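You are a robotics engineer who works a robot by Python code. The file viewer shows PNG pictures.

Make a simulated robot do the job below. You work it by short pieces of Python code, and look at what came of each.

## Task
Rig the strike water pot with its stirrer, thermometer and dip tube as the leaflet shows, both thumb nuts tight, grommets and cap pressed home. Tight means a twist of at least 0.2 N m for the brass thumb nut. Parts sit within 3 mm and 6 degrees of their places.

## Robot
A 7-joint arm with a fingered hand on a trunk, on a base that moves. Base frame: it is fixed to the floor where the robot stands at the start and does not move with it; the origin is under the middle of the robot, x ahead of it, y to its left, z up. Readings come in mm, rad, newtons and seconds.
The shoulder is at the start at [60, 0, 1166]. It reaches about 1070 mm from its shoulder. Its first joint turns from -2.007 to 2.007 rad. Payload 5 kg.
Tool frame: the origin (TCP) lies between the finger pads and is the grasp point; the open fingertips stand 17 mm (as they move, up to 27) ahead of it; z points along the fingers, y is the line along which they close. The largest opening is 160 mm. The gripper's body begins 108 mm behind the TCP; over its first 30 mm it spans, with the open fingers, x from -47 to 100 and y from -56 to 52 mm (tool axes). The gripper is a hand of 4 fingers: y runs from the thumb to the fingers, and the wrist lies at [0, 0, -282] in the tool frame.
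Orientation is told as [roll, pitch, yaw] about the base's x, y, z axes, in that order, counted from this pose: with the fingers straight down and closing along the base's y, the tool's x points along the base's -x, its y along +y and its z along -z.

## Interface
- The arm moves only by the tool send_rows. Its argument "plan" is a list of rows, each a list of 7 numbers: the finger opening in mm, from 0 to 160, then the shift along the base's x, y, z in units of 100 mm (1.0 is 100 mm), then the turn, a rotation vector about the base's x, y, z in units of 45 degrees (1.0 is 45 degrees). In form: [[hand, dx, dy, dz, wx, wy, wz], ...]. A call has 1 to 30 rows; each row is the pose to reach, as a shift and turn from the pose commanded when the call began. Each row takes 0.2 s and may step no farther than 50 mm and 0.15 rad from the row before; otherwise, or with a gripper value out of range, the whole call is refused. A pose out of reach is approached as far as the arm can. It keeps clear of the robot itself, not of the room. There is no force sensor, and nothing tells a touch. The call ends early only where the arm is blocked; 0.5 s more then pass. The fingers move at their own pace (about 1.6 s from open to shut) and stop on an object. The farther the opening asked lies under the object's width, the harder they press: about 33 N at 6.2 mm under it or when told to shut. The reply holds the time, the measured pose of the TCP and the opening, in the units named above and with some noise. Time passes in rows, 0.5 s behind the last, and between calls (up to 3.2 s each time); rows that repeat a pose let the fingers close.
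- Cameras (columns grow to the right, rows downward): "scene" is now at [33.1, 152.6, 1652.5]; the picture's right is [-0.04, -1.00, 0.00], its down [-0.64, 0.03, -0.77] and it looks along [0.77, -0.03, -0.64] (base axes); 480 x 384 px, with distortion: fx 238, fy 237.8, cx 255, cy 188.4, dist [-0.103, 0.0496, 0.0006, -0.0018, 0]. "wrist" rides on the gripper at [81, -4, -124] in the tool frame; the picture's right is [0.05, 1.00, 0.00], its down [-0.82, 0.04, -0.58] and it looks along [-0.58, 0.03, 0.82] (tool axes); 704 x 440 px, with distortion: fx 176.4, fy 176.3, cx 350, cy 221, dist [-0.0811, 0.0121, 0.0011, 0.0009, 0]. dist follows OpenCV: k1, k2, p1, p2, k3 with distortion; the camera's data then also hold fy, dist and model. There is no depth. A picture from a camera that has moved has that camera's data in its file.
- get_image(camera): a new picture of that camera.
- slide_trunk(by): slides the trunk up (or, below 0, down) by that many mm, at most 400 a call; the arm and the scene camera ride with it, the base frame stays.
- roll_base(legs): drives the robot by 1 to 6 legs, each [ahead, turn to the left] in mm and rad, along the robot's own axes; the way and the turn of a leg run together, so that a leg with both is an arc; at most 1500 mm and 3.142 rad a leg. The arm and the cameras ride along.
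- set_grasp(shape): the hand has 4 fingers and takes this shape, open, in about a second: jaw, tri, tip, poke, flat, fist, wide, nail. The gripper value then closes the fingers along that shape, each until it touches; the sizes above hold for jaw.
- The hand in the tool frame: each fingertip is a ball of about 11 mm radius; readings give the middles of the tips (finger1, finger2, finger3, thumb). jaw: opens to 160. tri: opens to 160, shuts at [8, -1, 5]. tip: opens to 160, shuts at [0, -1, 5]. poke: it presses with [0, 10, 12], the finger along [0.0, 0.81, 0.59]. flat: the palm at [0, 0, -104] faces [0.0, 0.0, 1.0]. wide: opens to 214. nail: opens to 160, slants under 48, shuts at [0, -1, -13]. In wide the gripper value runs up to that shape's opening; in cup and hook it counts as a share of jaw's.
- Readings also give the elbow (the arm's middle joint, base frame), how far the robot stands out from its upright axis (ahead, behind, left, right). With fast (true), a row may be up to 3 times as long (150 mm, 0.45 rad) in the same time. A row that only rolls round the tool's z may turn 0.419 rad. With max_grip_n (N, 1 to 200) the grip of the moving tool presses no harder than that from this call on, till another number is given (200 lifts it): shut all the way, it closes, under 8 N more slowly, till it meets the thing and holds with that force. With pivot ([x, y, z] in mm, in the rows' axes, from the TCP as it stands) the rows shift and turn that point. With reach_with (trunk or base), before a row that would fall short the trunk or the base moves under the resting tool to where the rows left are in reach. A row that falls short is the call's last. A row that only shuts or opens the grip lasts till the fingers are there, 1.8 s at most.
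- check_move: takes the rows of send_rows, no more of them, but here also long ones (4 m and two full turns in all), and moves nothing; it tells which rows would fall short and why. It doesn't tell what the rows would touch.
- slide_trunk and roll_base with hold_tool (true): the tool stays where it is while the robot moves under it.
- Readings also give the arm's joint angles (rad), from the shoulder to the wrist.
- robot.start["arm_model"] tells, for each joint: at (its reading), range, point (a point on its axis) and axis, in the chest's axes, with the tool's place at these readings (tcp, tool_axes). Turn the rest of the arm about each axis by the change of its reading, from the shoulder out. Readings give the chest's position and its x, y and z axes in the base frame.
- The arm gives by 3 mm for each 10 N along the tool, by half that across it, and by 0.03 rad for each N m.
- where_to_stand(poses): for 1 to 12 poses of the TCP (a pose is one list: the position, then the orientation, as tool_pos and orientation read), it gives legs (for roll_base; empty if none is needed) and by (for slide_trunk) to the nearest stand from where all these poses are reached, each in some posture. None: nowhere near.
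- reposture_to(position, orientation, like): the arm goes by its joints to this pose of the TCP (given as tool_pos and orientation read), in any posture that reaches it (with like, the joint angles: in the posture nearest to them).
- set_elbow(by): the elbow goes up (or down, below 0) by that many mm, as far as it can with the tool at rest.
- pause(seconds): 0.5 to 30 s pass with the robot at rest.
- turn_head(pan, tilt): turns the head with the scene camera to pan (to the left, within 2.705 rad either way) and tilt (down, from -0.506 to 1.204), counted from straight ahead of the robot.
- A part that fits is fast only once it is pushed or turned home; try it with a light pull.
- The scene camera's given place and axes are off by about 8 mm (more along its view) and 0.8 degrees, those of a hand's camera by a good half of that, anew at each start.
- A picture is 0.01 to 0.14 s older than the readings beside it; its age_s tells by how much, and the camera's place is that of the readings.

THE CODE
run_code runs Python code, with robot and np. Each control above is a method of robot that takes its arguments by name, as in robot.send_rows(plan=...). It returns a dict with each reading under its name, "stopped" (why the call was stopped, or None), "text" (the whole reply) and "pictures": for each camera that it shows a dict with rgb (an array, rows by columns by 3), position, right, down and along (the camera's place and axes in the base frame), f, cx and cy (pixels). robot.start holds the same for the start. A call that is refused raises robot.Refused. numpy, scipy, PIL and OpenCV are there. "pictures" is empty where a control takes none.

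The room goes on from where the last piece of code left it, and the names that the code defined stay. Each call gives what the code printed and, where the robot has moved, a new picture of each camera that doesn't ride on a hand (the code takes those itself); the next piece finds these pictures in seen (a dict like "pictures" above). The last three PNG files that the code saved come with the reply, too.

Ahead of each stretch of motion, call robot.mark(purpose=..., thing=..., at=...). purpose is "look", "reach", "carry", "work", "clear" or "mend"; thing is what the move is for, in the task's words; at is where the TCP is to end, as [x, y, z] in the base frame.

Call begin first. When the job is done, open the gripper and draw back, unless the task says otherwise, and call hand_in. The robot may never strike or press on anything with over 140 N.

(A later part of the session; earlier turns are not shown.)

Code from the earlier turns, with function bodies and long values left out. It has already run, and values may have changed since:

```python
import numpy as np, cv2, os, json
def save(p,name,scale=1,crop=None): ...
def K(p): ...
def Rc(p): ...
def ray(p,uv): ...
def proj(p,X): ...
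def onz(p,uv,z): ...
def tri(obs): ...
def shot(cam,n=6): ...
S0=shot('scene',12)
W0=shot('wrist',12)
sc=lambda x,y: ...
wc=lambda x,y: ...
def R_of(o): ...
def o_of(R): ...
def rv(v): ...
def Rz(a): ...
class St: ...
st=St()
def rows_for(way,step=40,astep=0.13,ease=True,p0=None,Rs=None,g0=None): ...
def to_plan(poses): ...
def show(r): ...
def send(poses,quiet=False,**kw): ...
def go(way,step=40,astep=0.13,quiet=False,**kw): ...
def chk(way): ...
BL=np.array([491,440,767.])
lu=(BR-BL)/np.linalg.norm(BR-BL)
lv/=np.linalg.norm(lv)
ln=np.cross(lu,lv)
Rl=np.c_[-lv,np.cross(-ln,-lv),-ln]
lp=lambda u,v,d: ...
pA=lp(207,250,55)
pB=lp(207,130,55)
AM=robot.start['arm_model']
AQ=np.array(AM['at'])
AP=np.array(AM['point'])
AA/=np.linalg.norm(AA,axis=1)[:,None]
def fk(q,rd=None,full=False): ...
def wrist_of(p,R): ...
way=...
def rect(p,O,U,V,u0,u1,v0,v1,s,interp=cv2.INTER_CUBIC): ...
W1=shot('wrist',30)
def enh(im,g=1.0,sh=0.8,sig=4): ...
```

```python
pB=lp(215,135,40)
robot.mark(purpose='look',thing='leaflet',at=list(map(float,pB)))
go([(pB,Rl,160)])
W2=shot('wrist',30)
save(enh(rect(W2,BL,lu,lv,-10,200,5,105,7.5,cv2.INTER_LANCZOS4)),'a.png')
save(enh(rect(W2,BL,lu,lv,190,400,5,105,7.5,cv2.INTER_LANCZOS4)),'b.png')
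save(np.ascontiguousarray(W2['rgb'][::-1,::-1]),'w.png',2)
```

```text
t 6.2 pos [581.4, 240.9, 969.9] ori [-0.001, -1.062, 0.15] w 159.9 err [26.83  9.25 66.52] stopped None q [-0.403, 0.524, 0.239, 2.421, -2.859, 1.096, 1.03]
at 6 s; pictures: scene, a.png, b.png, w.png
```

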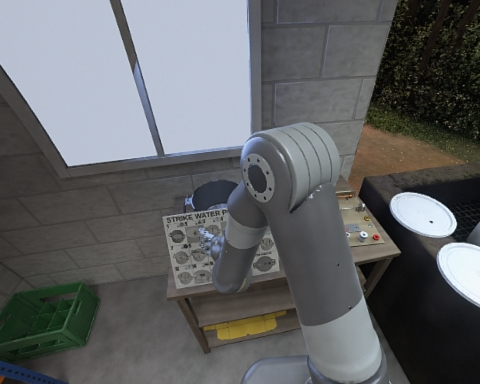

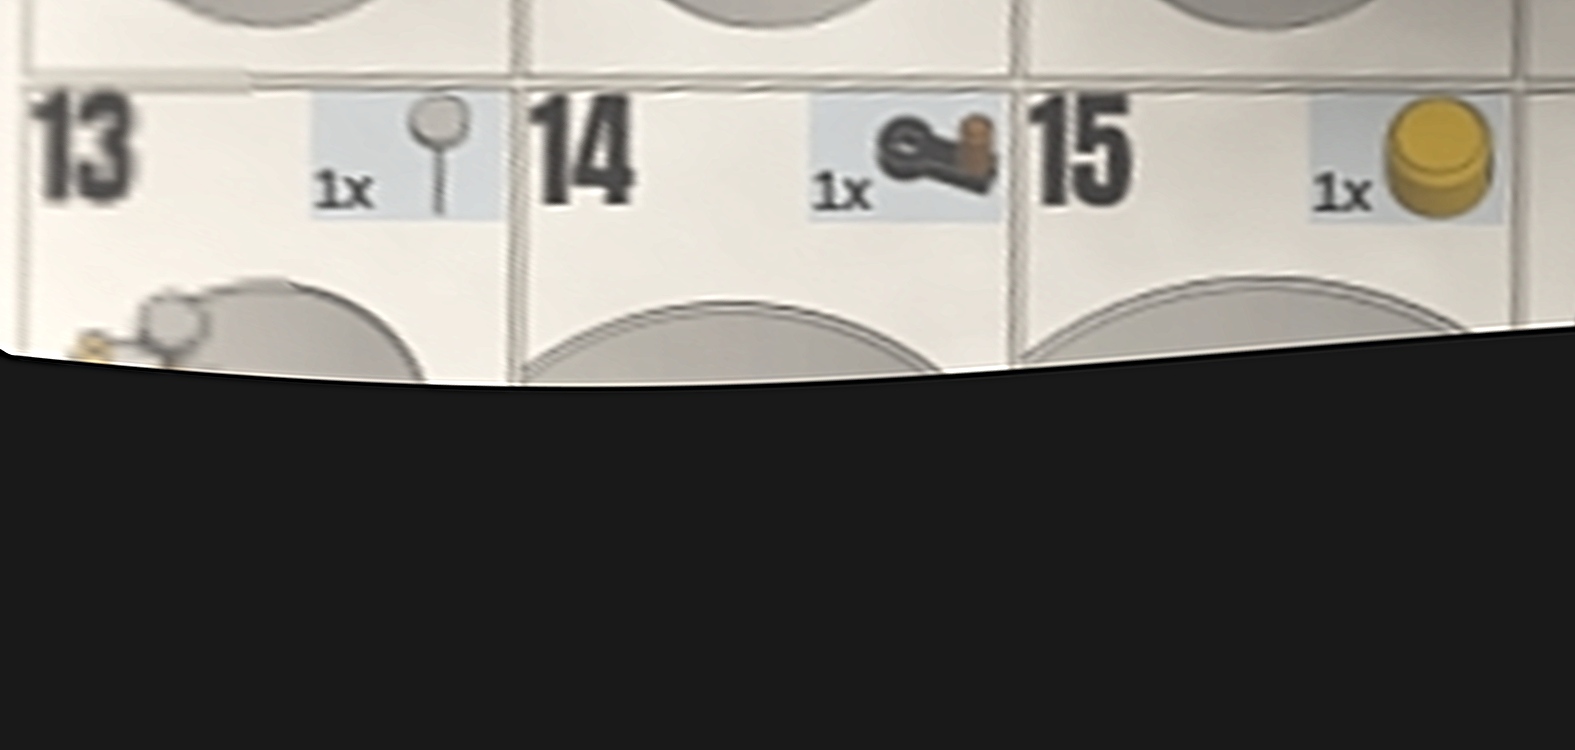

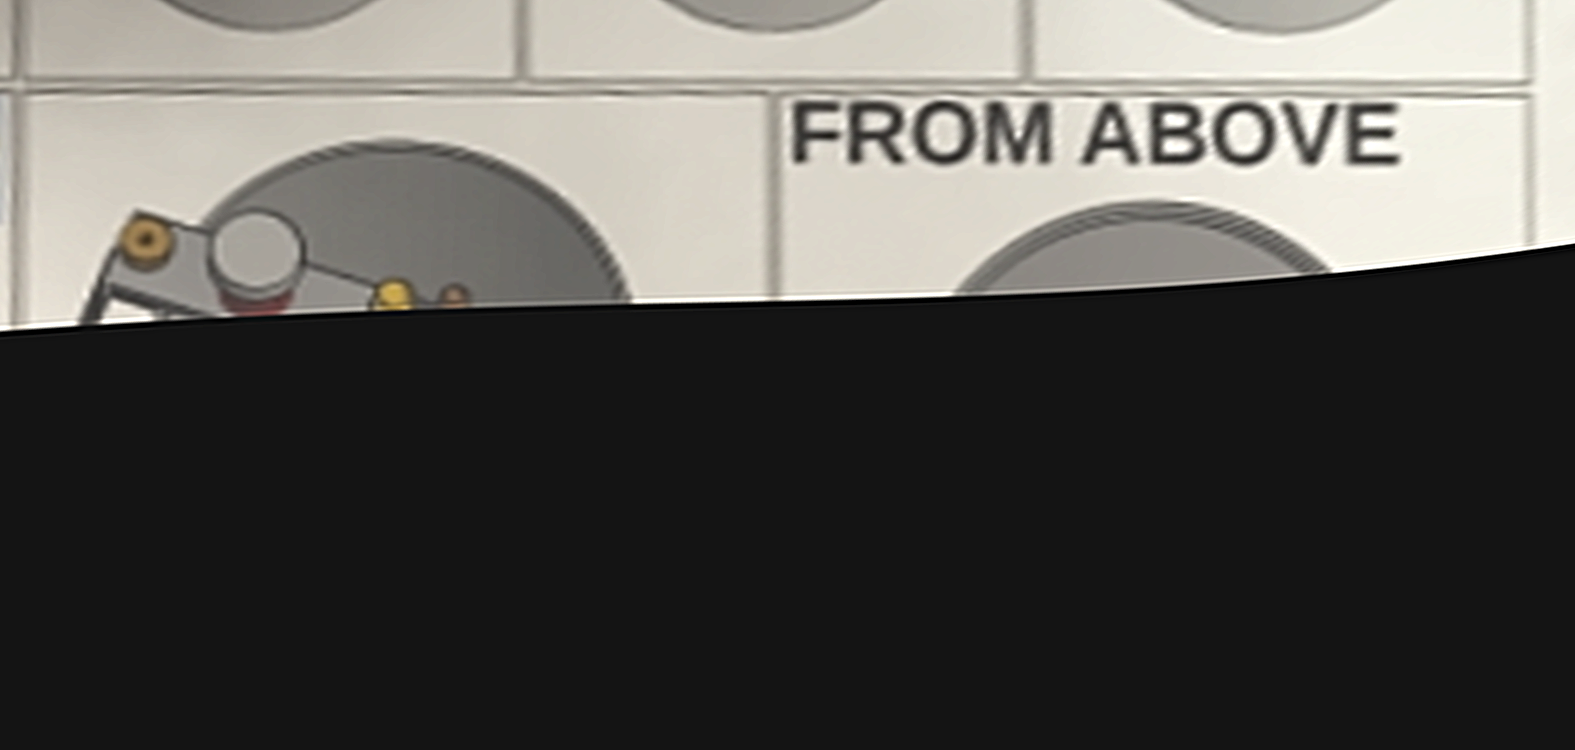

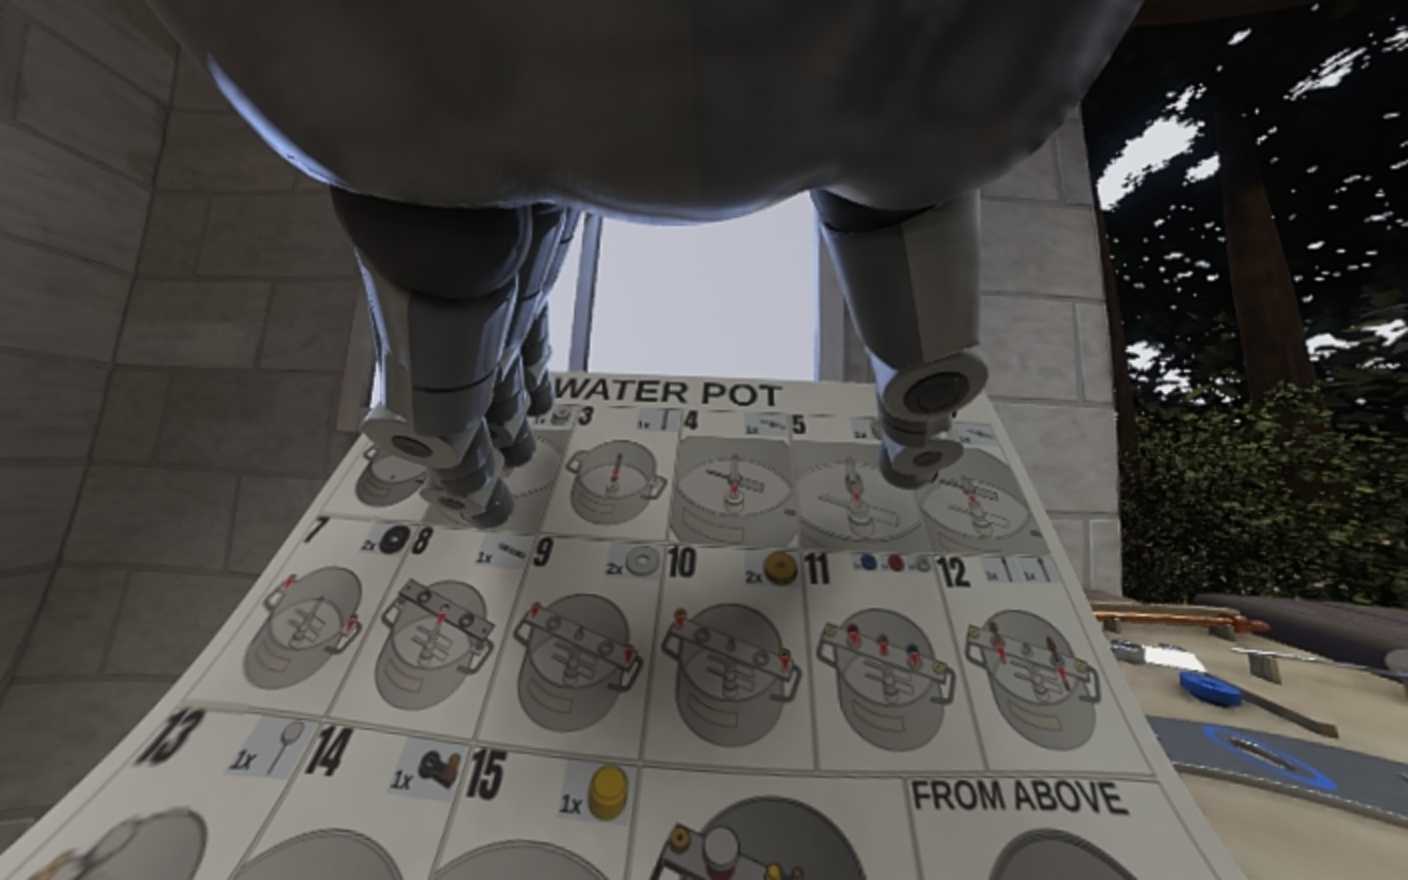

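```python
print(st.last['text']); print(st.last.keys())
def sync(r=None):
    r=r or st.last
    st.p=np.array(r['tool_pos'],float); st.R=R_of(r['orientation'])
sync()
for pit,v,d in [(-0.75,150,55),(-0.65,140,55),(-0.6,120,60)]:
    R=R_of([0,pit,0.15]); p=lp(215,v,d)
    cam=p+R@np.array([81,-4,-124]); print(pit,'cam v,d',(cam-BL)@lv,(cam-BL)@ln, 'tips d',[(p+R@np.array(t)-BL)@ln-11 for t in [(-30,91,7),(30,91,7)]])
    chk([(p,R,160)])
```

```text
clock: 6.2
tool_pos: [581.4, 240.9, 969.9]
orientation: [-0.001, -1.062, 0.15]
width: 159.9
shape: jaw
fingertips: [[29.9, 90.3, 6.0], [0.7, 89.9, 5.6], [-29.2, 90.6, 6.0], [-0.5, -92.1, 4.1]]
joint angles: [-0.403, 0.524, 0.239, 2.421, -2.859, 1.096, 1.03]
elbow: [264.7, 100.0, 1481.5]
out of reach, approached as far as the arm can: row 2 (row 2: joint 5 at its end (1 is at the shoulder); short by 34.0 mm and 0.0 rad)
joints allow a turn about the tool's z of: [2.269, -4.189]
trunk travel left (down, up): [-775.0, 215.0]
robot x, y, heading: [2.3, 2.1, 0.002]
stands out: [617.0, 302.0, 347.0, 345.0]
chest position: [0.3, -0.8, 1165.4]
chest axes: [[1.0, 0.0, 0.0], [0.0, 1.0, -0.0004], [0.0, 0.0004, 1.0]]
head pan, tilt: [-0.042, 0.696]
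dict_keys(['stopped', 'text', 'clock', 'tool_pos', 'orientation', 'width', 'shape', 'fingertips', 'joint angles', 'elbow', 'out of reach, approached as far as the arm can', "joints allow a turn about the tool's z of", 'trunk travel left (down, up)', 'robot x, y, heading', 'stands out', 'chest position', 'chest axes', 'head pan, tilt', 'pictures'])
-0.75 cam v,d 111.14083889932795 197.94459881117118 tips d [np.float64(27.500911941568866), np.float64(45.982665206811674)]
every row is in reach
fingertips at the last pose, as now bent (base frame): [[517.0, 316.0, 900.0], [539.0, 319.0, 921.0], [560.0, 323.0, 941.0], [565.0, 139.0, 921.0]]
-0.65 cam v,d 115.60326713035175 201.11053482920224 tips d [np.float64(24.946300714931027), np.float64(49.03433828039949)]
every row is in reach
fingertips at the last pose, as now bent (base frame): [[510.0, 315.0, 893.0], [533.0, 319.0, 911.0], [557.0, 322.0, 930.0], [559.0, 138.0, 912.0]]
-0.6 cam v,d 102.93506436105316 207.1475534698141 tips d [np.float64(28.736617373725373), np.float64(55.54095567801849)]
every row is in reach
fingertips at the last pose, as now bent (base frame): [[495.0, 313.0, 879.0], [519.0, 316.0, 896.0], [544.0, 320.0, 913.0], [545.0, 136.0, 897.0]]
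at 6 s; pictures: scene
```

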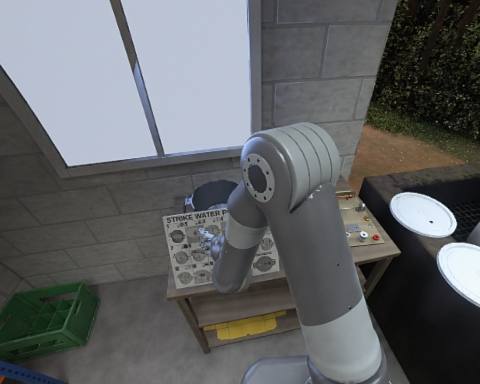

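```python
def send(poses,quiet=False,**kw):
    r=None
    while poses:
        ch,poses=poses[:30],poses[30:]
        r=robot.send_rows(plan=to_plan(ch),**kw)
        st.p,st.R,st.g=ch[-1][0].copy(),ch[-1][1].copy(),ch[-1][2]; st.last=r
        st.log.append((st.p.copy(),st.R.copy(),st.g,{k:v for k,v in r.items() if k!='pictures'}))
        extra=[k for k in r if k not in robot.start and not k.startswith('joints allow')]
        for k in extra: print('!!',k,':',r[k])
        if r['stopped'] or any(k.startswith('out of reach') for k in extra):
            print('STOPPED',r['text']); show(r); sync(r); raise RuntimeError('stopped')
    if not quiet: show(r)
    return r
R=R_of([0,-0.75,0.15]); p=lp(215,140,48)
robot.mark(purpose='look',thing='leaflet',at=list(map(float,p)))
go([(p,R,160)])
W3=shot('wrist',30)
save(enh(rect(W3,BL,lu,lv,-10,200,5,105,7.5,cv2.INTER_LANCZOS4)),'a.png')
save(enh(rect(W3,BL,lu,lv,190,400,5,105,7.5,cv2.INTER_LANCZOS4)),'b.png')
save(np.ascontiguousarray(W3['rgb'][::-1,::-1]),'w.png',2)
```

```text
t 7.2 pos [549.6, 229.8, 912.1] ori [0.009, -0.755, 0.145] w 159.9 err [-0.47 -1.11  0.46] stopped None q [-0.332, 0.515, 0.276, 2.382, -2.606, 0.698, 0.995]
at 7 s; pictures: scene, a.png, b.png, w.png
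```

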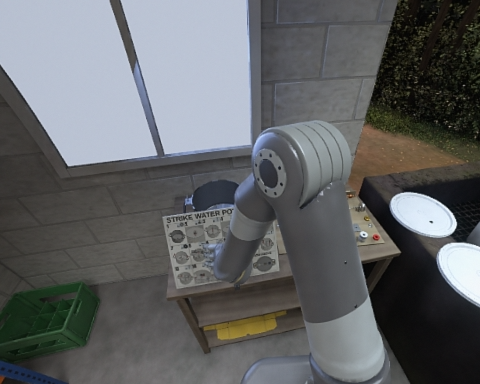

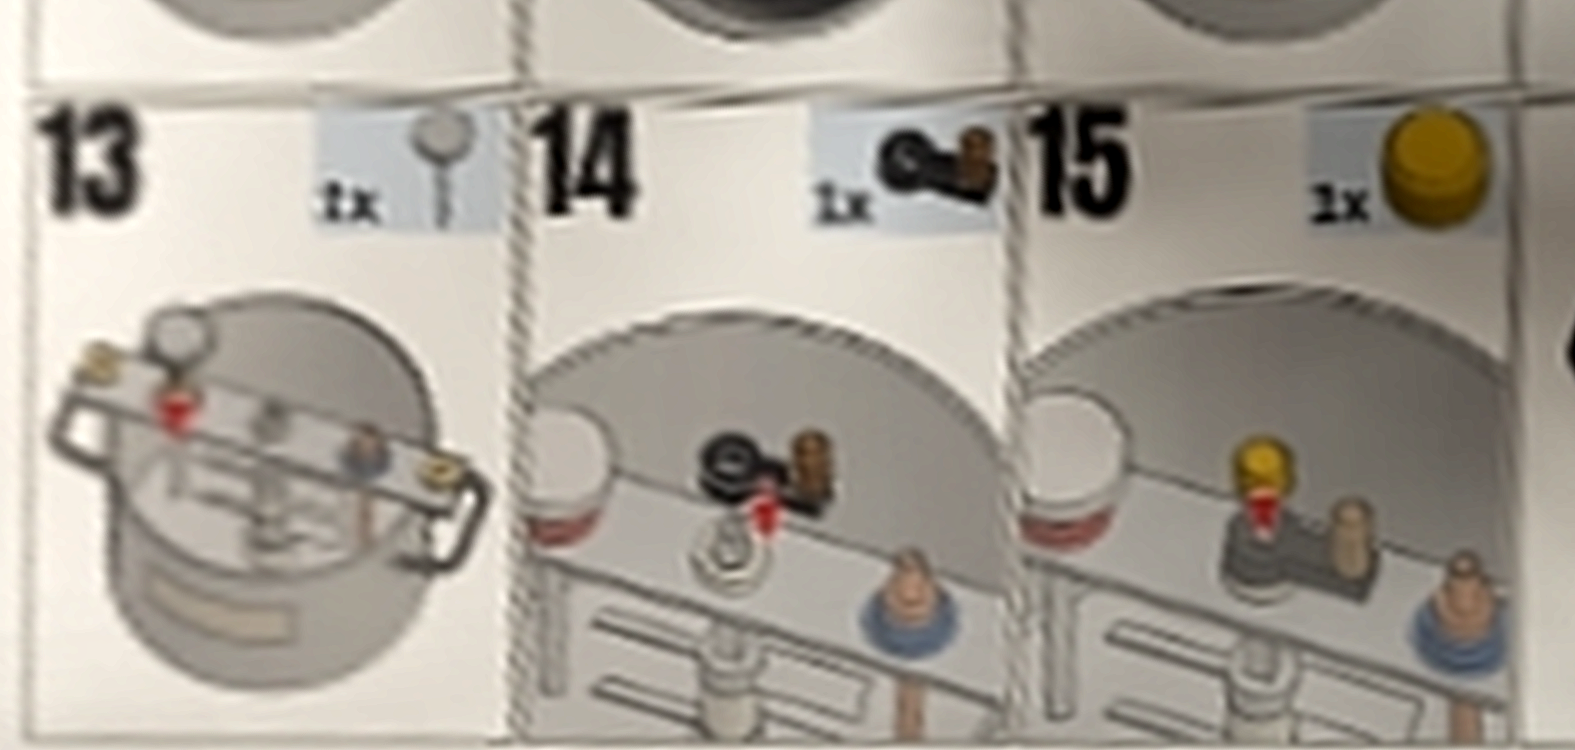

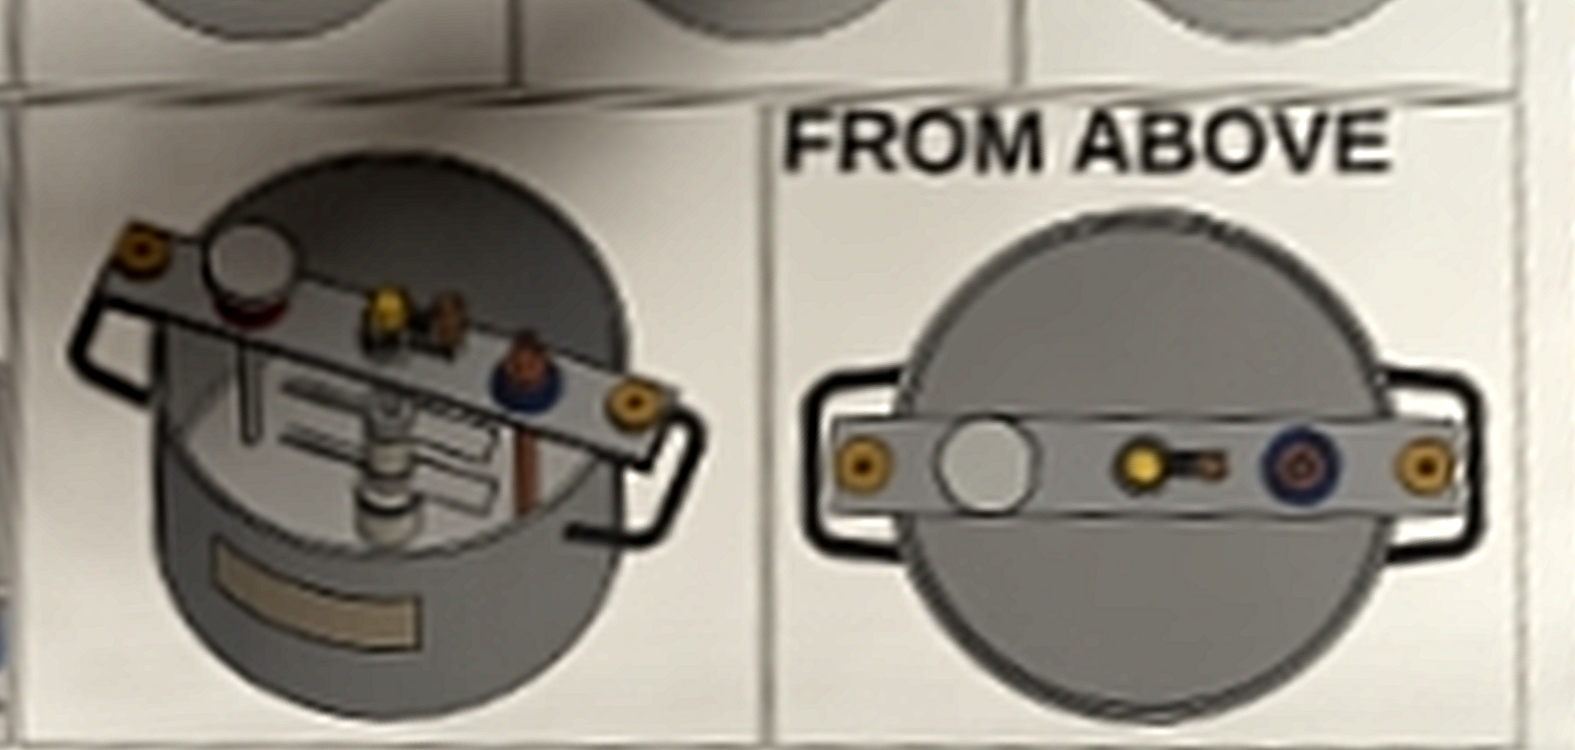

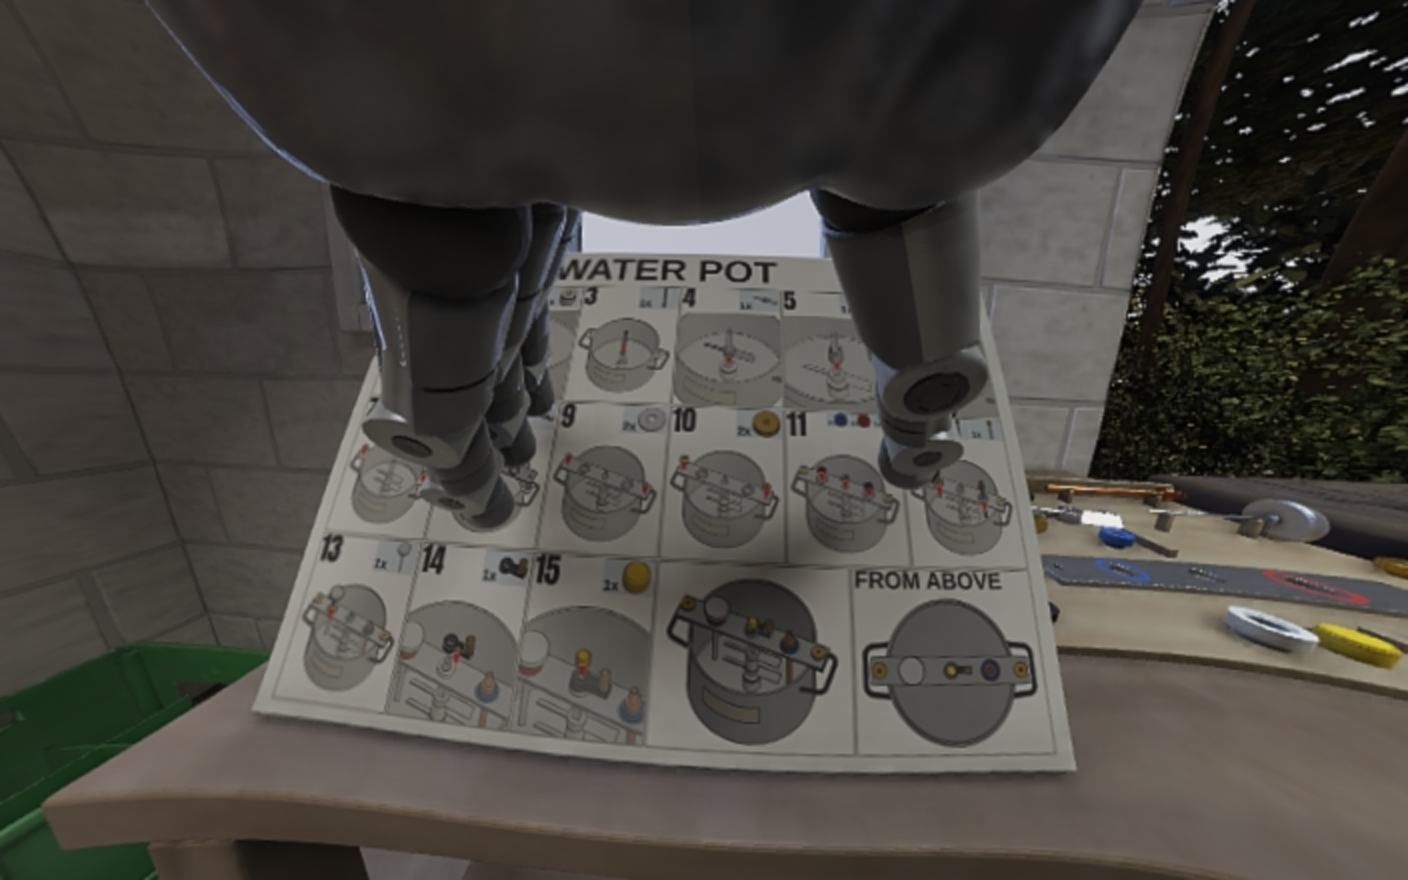

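```python
for z in (765,):
  for n,a in [('tbl FR',(1250,457)),('tbl FL',(83,692)),('tbl BR',(960,78)),('tbl BL',(128,187)),('tray FR',(1172,415)),('tray BR',(1030,172)),('tray BL',(597,200))]:
    print(n,onz(S0,sc(*a),z))
for n,a,z in [('shaft r',(790,200),790),('dip l',(845,192),790),('dip r',(1020,178),790),('dial',(1055,235),790),('stem',(940,245),790),('well head',(778,286),790),('well tip',(640,328),790),('crank',(685,365),780),('blk1',(700,428),775),('blk2',(815,204),775),('nut1',(742,235),778),('nut2',(1080,292),778),('pad1',(673,265),785),('pad2',(837,252),785),('w1',(905,229),772),('bearing',(1068,372),805),('sleeve',(985,372),805),('brL',(742,368),780),('brR',(1048,337),780)]:
    print(n,onz(S0,sc(*a),z))
for z in (880,900,920,940,960):
    L,Rr=onz(S0,sc(192,203),z),onz(S0,sc(492,162),z); print(z,L,Rr,np.linalg.norm(L-Rr))
print('bridge holes',np.linalg.norm(onz(S0,sc(754,364),780)-onz(S0,sc(1030,338),780)))
for z in (200,250,300,350,400): print('base front',z,onz(W0,wc(850,172),z),onz(S0,(300,355),z))
print('leg foot',onz(S0,(208,353),0),onz(S0,(350,320),0))
save(S0,'s.png',3)
```

```text
tbl FR [ 621.42 -532.78  765.  ]
tbl FL [455.03 474.02 765.  ]
tbl BR [1200.97 -444.8   765.  ]
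tbl BL [1036.78  559.9   765.  ]
tray FR [ 672.27 -480.37  765.  ]
tray BR [1019.22 -468.94  765.  ]
tray BL [994.06  35.43 765.  ]
shaft r [ 957.92 -169.15  790.  ]
dip l [ 967.95 -232.27  790.  ]
dip r [ 981.97 -436.17  790.  ]
dial [ 890.82 -441.45  790.  ]
stem [ 882.28 -312.42  790.  ]
well head [ 833.1  -130.63  790.  ]
well tip [784.8  13.1 790. ]
crank [745.74 -25.71 780.  ]
blk1 [676.7  -30.14 775.  ]
blk2 [ 966.38 -200.96  775.  ]
nut1 [ 918.99 -111.13  778.  ]
nut2 [ 819.78 -444.25  778.  ]
pad1 [871.78 -30.79 785.  ]
pad2 [ 882.35 -203.43  785.  ]
w1 [ 925.93 -291.2   772.  ]
bearing [ 697.55 -374.6   805.  ]
sleeve [ 702.23 -296.19  805.  ]
brL [739.48 -78.87 780.  ]
brR [ 761.07 -386.86  780.  ]
880 [881.04 439.6  880.  ] [929.57 150.1  880.  ] 293.5337637124471
900 [859.09 432.17 900.  ] [906.36 150.17 900.  ] 285.93418406940634
920 [837.13 424.74 920.  ] [883.15 150.23 920.  ] 278.3346044263657
940 [815.18 417.3  940.  ] [859.94 150.3  940.  ] 270.73502478332495
960 [793.23 409.87 960.  ] [836.73 150.36 960.  ] 263.1354451402842
bridge holes 277.7782310562872
base front 200 [320.44   1.75 200.  ] [ 382.51 -101.97  200.  ]
base front 250 [324.84 -15.52 250.  ] [370.49 -93.21 250.  ]
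base front 300 [329.24 -32.79 300.  ] [358.46 -84.44 300.  ]
base front 350 [333.63 -50.07 350.  ] [346.43 -75.68 350.  ]
base front 400 [338.03 -67.34 400.  ] [334.4  -66.92 400.  ]
leg foot [465.6  418.12   0.  ] [ 612.11 -507.71    0.  ]
at 7 s; pictures: s.png
```

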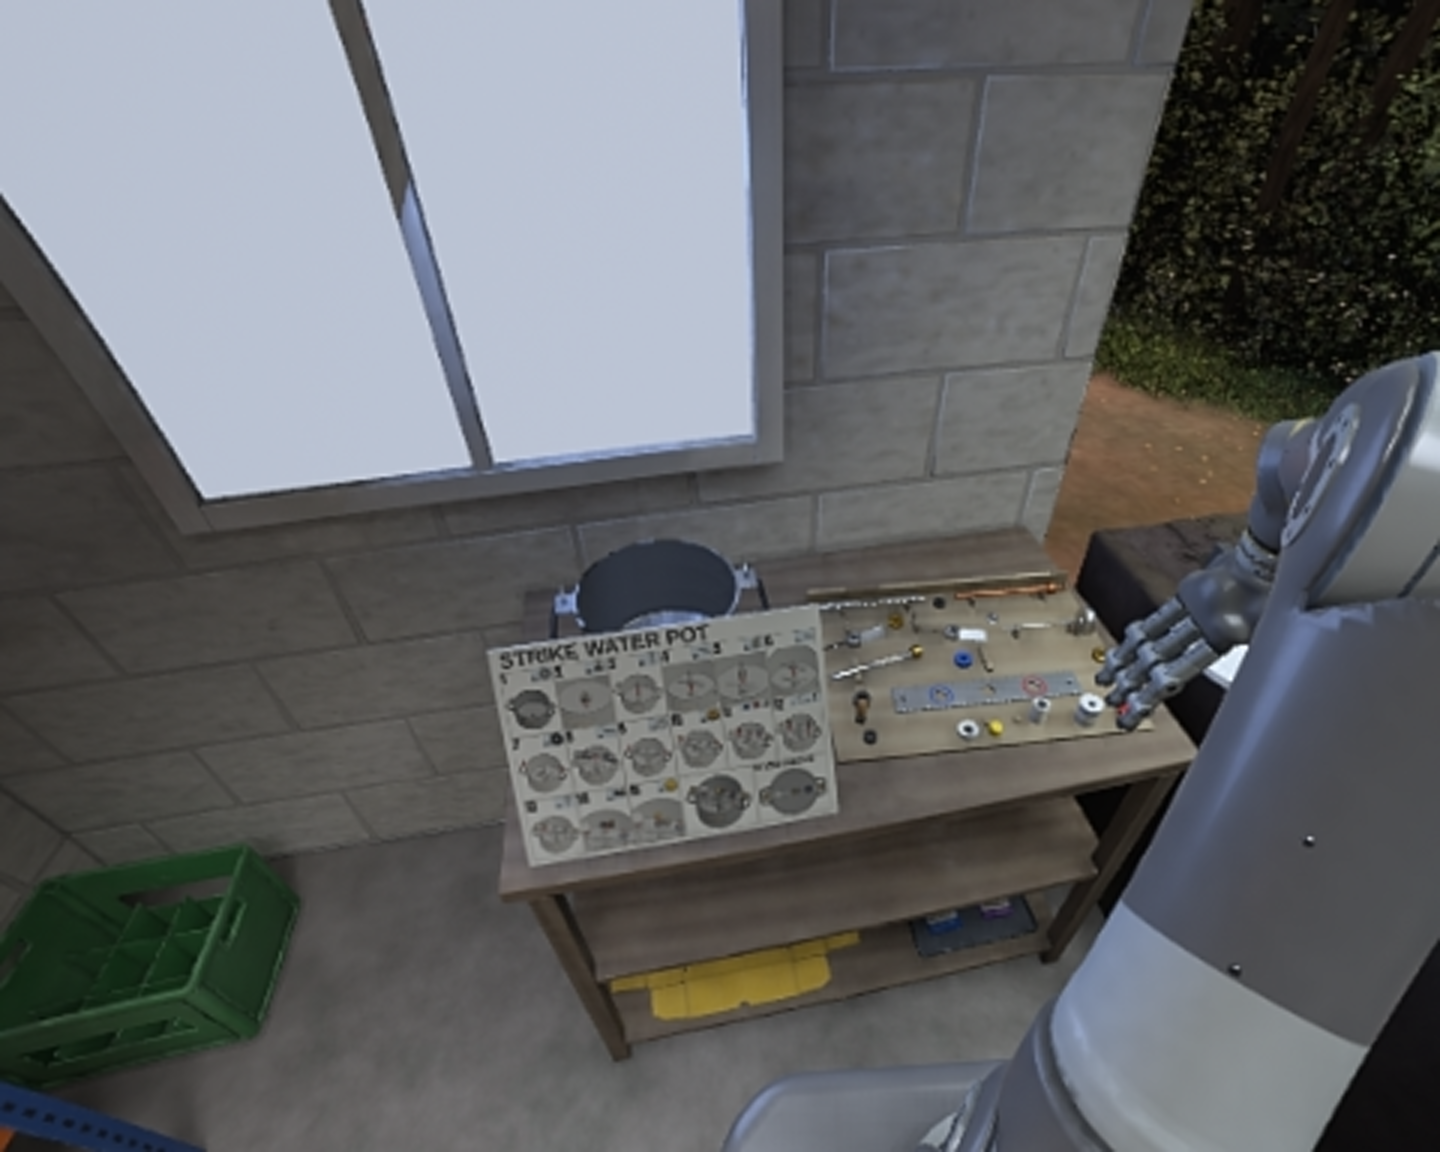

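```python
ex,ey,ez=np.eye(3)
def topview(p,z,x0,x1,y0,y1,s):  # x up, y left
    return rect(p,np.array([0,0,z*1.]),-ey,ex,-y1,-y0,x0,x1,s)
ims=[]
for z in (300,380):
    ims.append(np.hstack([topview(S0,z,0,700,-450,450,.8),topview(W0,z,0,700,-450,450,.8)]))
im=np.vstack(ims).copy()
for k in range(2):
    for x in (300,350,400,500): cv2.line(im,(0,k*560+int((700-x)*.8)),(1440,k*560+int((700-x)*.8)),(255,0,0),1)
save(im,'a.png')
poses=[[837,425,960,0,0,0.5],[860,287,800,0,0,0.3],[966,-201,780,0,0,-0.3],[926,-291,780,0,0,-0.3],[820,-444,780,0,0,-0.5],[697,-375,800,0,0,-0.5]]
r=robot.where_to_stand(poses=poses); print(r['text'])
r=robot.where_to_stand(poses=[[1000,-100,780,0,0,0]]); print(r['text'])
r=robot.where_to_stand(poses=[[1040,-100,780,0,0,0]]); print(r['text'])
r=robot.where_to_stand(poses=[[1100,-100,780,0,0,0]]); print(r['text'])
```

```text
legs: None
by: None
legs: [[0.0, -0.588], [270.4, 0.0], [0.0, 0.588]]
by: -100.0
legs: None
by: None
legs: None
by: None
at 7 s; pictures: scene, a.png
```

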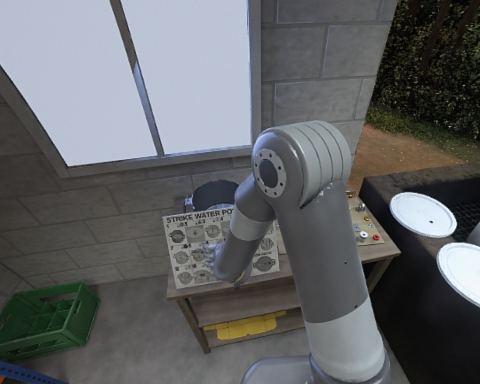

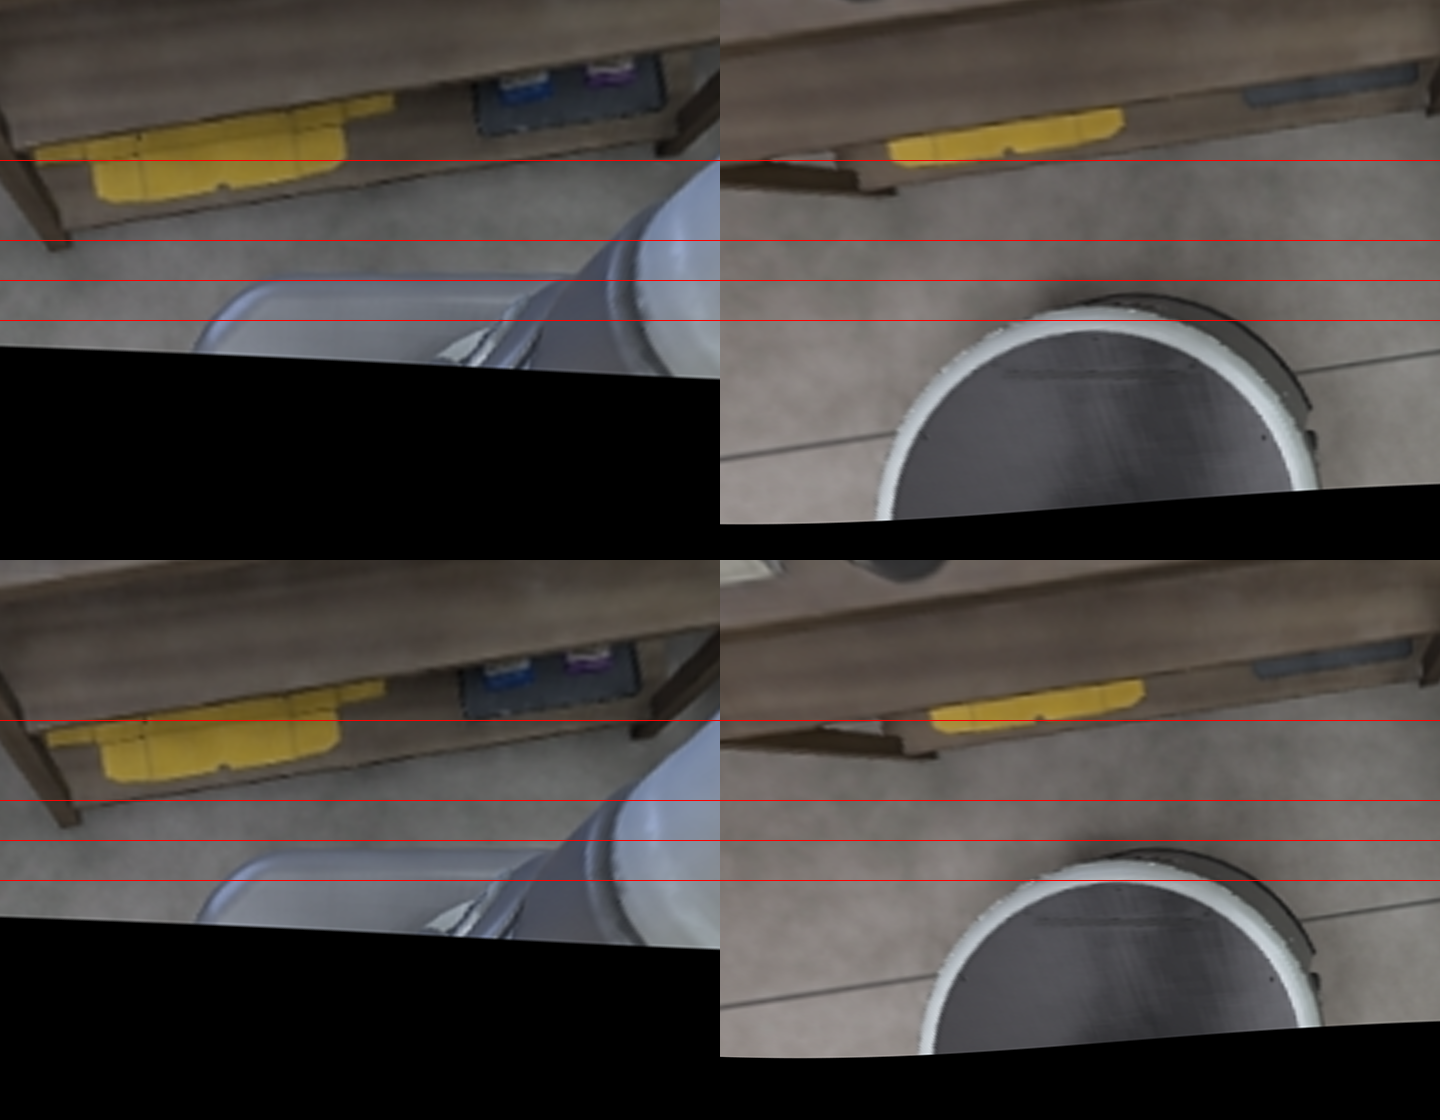

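```python
rw=lambda x,y,s=2:(703-((x+.5)/s-.5),439-((y+.5)/s-.5))
print(tri([(W0,wc(1330,311)),(W3,rw(45,805)),(S0,sc(83,692))]))
for n,a,b in [('leafBL',(1275,339),(253,710)),('leafBR',(975,360),(1075,770))]: print(n,tri([(W0,wc(*a)),(W3,rw(*b))]))
for u in [(556,372),(700,360),(880,342)]: print(onz(W0,wc(*u),762))
pU=np.array([556,330,1130.]); RU=R_of([0,0,0.26])
way=[(np.array([560,260,1030.]),R_of([0,-0.45,0.2]),160),(pU,RU,160)]
for q,Q,h in rows_for(way): print(q,((q-BL)@ln).round(),((q-BL)@lv).round(),np.linalg.norm(wrist_of(q,Q)-[60,0,1166]).round())
print(robot.check_move(plan=to_plan(rows_for(way)))['text'])
```

```text
(array([455.2 , 475.01, 763.6 ]), [array([ 3.2, -0.1]), array([-7.4, -0.5]), array([-0.2,  0.1])])
leafBL (array([495.29, 476.96, 748.49]), [array([0.6, 0.6]), array([ 0.9, -2.3])])
leafBR (array([557.02,  37.02, 756.  ]), [array([0. , 0.2]), array([-0.5, -0.9])])
[ 603.57 -518.22  762.  ]
[ 578.87 -330.58  762.  ]
[ 540.92 -106.98  762.  ]
[552.55 238.18 941.23] 59.0 168.0 382.0
[555.03 245.45 970.82] 70.0 195.0 404.0
[ 557.52  252.73 1000.41] 82.0 223.0 431.0
[ 560.  260. 1030.] 93.0 250.0 462.0
[ 559.   277.5 1055. ] 104.0 273.0 507.0
[ 558.  295. 1080.] 114.0 295.0 553.0
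[ 557.   312.5 1105. ] 125.0 318.0 599.0
[ 556.  330. 1130.] 135.0 341.0 645.0
every row is in reach
fingertips at the last pose, as now bent (base frame): [[503.0, 409.0, 1125.0], [532.0, 416.0, 1125.0], [561.0, 424.0, 1125.0], [579.0, 240.0, 1126.0]]
at 7 s; pictures: scene
```

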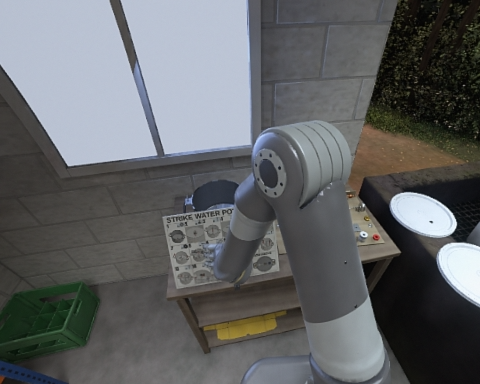

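```python
robot.mark(purpose='reach',thing='foot bearing (drive up to the table)',at=[785.,270.,1130.])
go(way)
W4=shot('wrist',10)
r=robot.roll_base(legs=[[200,-0.1]]); st.last=r; print(r['text']); sync(r)
W5=shot('wrist',16); S5=shot('scene',10)
def up(p): return np.ascontiguousarray(p['rgb'][::-1,::-1])
save(up(W5),'w.png',2)
```

```text
t 10.6 pos [555.7, 329.2, 1131.1] ori [0.008, 0.0, 0.258] w 159.9 err [-0.3 -0.8  1.1] stopped None q [-0.19, 0.513, 0.565, 1.424, -0.714, 1.522, -1.499]
clock: 12.4
tool_pos: [784.4, 262.9, 1128.4]
orientation: [0.01, 0.001, 0.159]
width: 159.9
shape: jaw
fingertips: [[29.9, 90.3, 6.0], [0.7, 89.9, 5.6], [-29.2, 90.6, 6.0], [-0.5, -92.1, 4.1]]
joint angles: [-0.19, 0.513, 0.565, 1.424, -0.714, 1.522, -1.499]
elbow: [476.2, 25.2, 1485.4]
trunk travel left (down, up): [-775.0, 215.0]
robot x, y, heading: [202.3, -12.1, -0.094]
stands out: [614.0, 302.0, 438.0, 345.0]
chest position: [200.5, -9.0, 1166.6]
chest axes: [[0.9952, -0.0975, -0.0007], [0.0975, 0.9952, -0.0002], [0.0007, 0.0001, 1.0]]
head pan, tilt: [-0.042, 0.696]
at 12 s; pictures: scene, w.png
```

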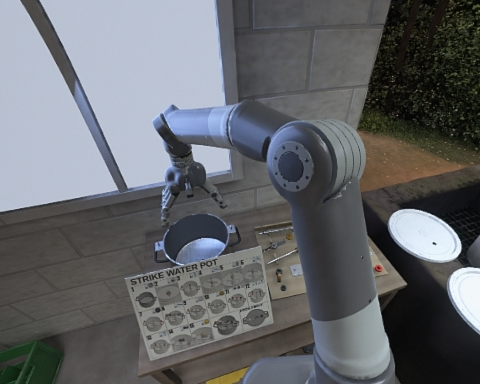

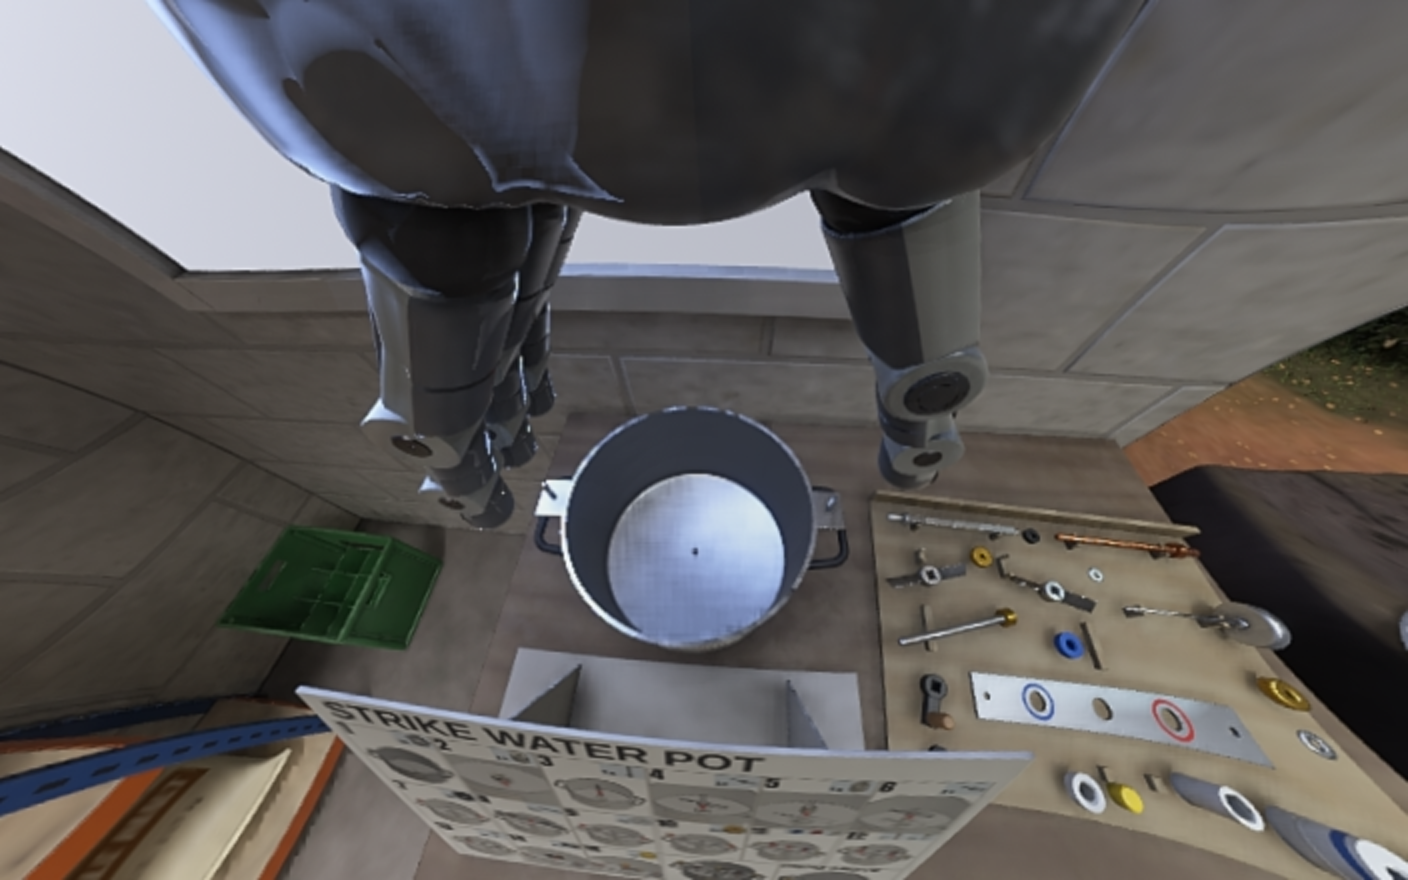

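```python
def zoom(p,X,half=40,s=8,name=None,e=True):
    """crop of the 180deg-rotated wrist image round world point X"""
    u=proj(p,X) if len(X)==3 else np.array(X,float)
    hx,hy=(half,half) if np.isscalar(half) else half
    xs=u[0]-(np.arange(int(2*hx*s))-hx*s+.5)/s; ys=u[1]-(np.arange(int(2*hy*s))-hy*s+.5)/s
    mx,my=np.meshgrid(xs.astype(np.float32),ys.astype(np.float32))
    im=cv2.remap(p['rgb'],mx,my,cv2.INTER_LANCZOS4)
    if e: im=enh(im,0.9,0.5,s*0.8)
    if name: save(im,name)
    return im
zoom(W5,rw(692,540),(90,70),8,'a.png')
zoom(W5,rw(1080,640),(125,90),6,'b.png')
save(S5,'s.png',8,(140,200,300,300))
```

```text
at 12 s; pictures: a.png, b.png, s.png
```

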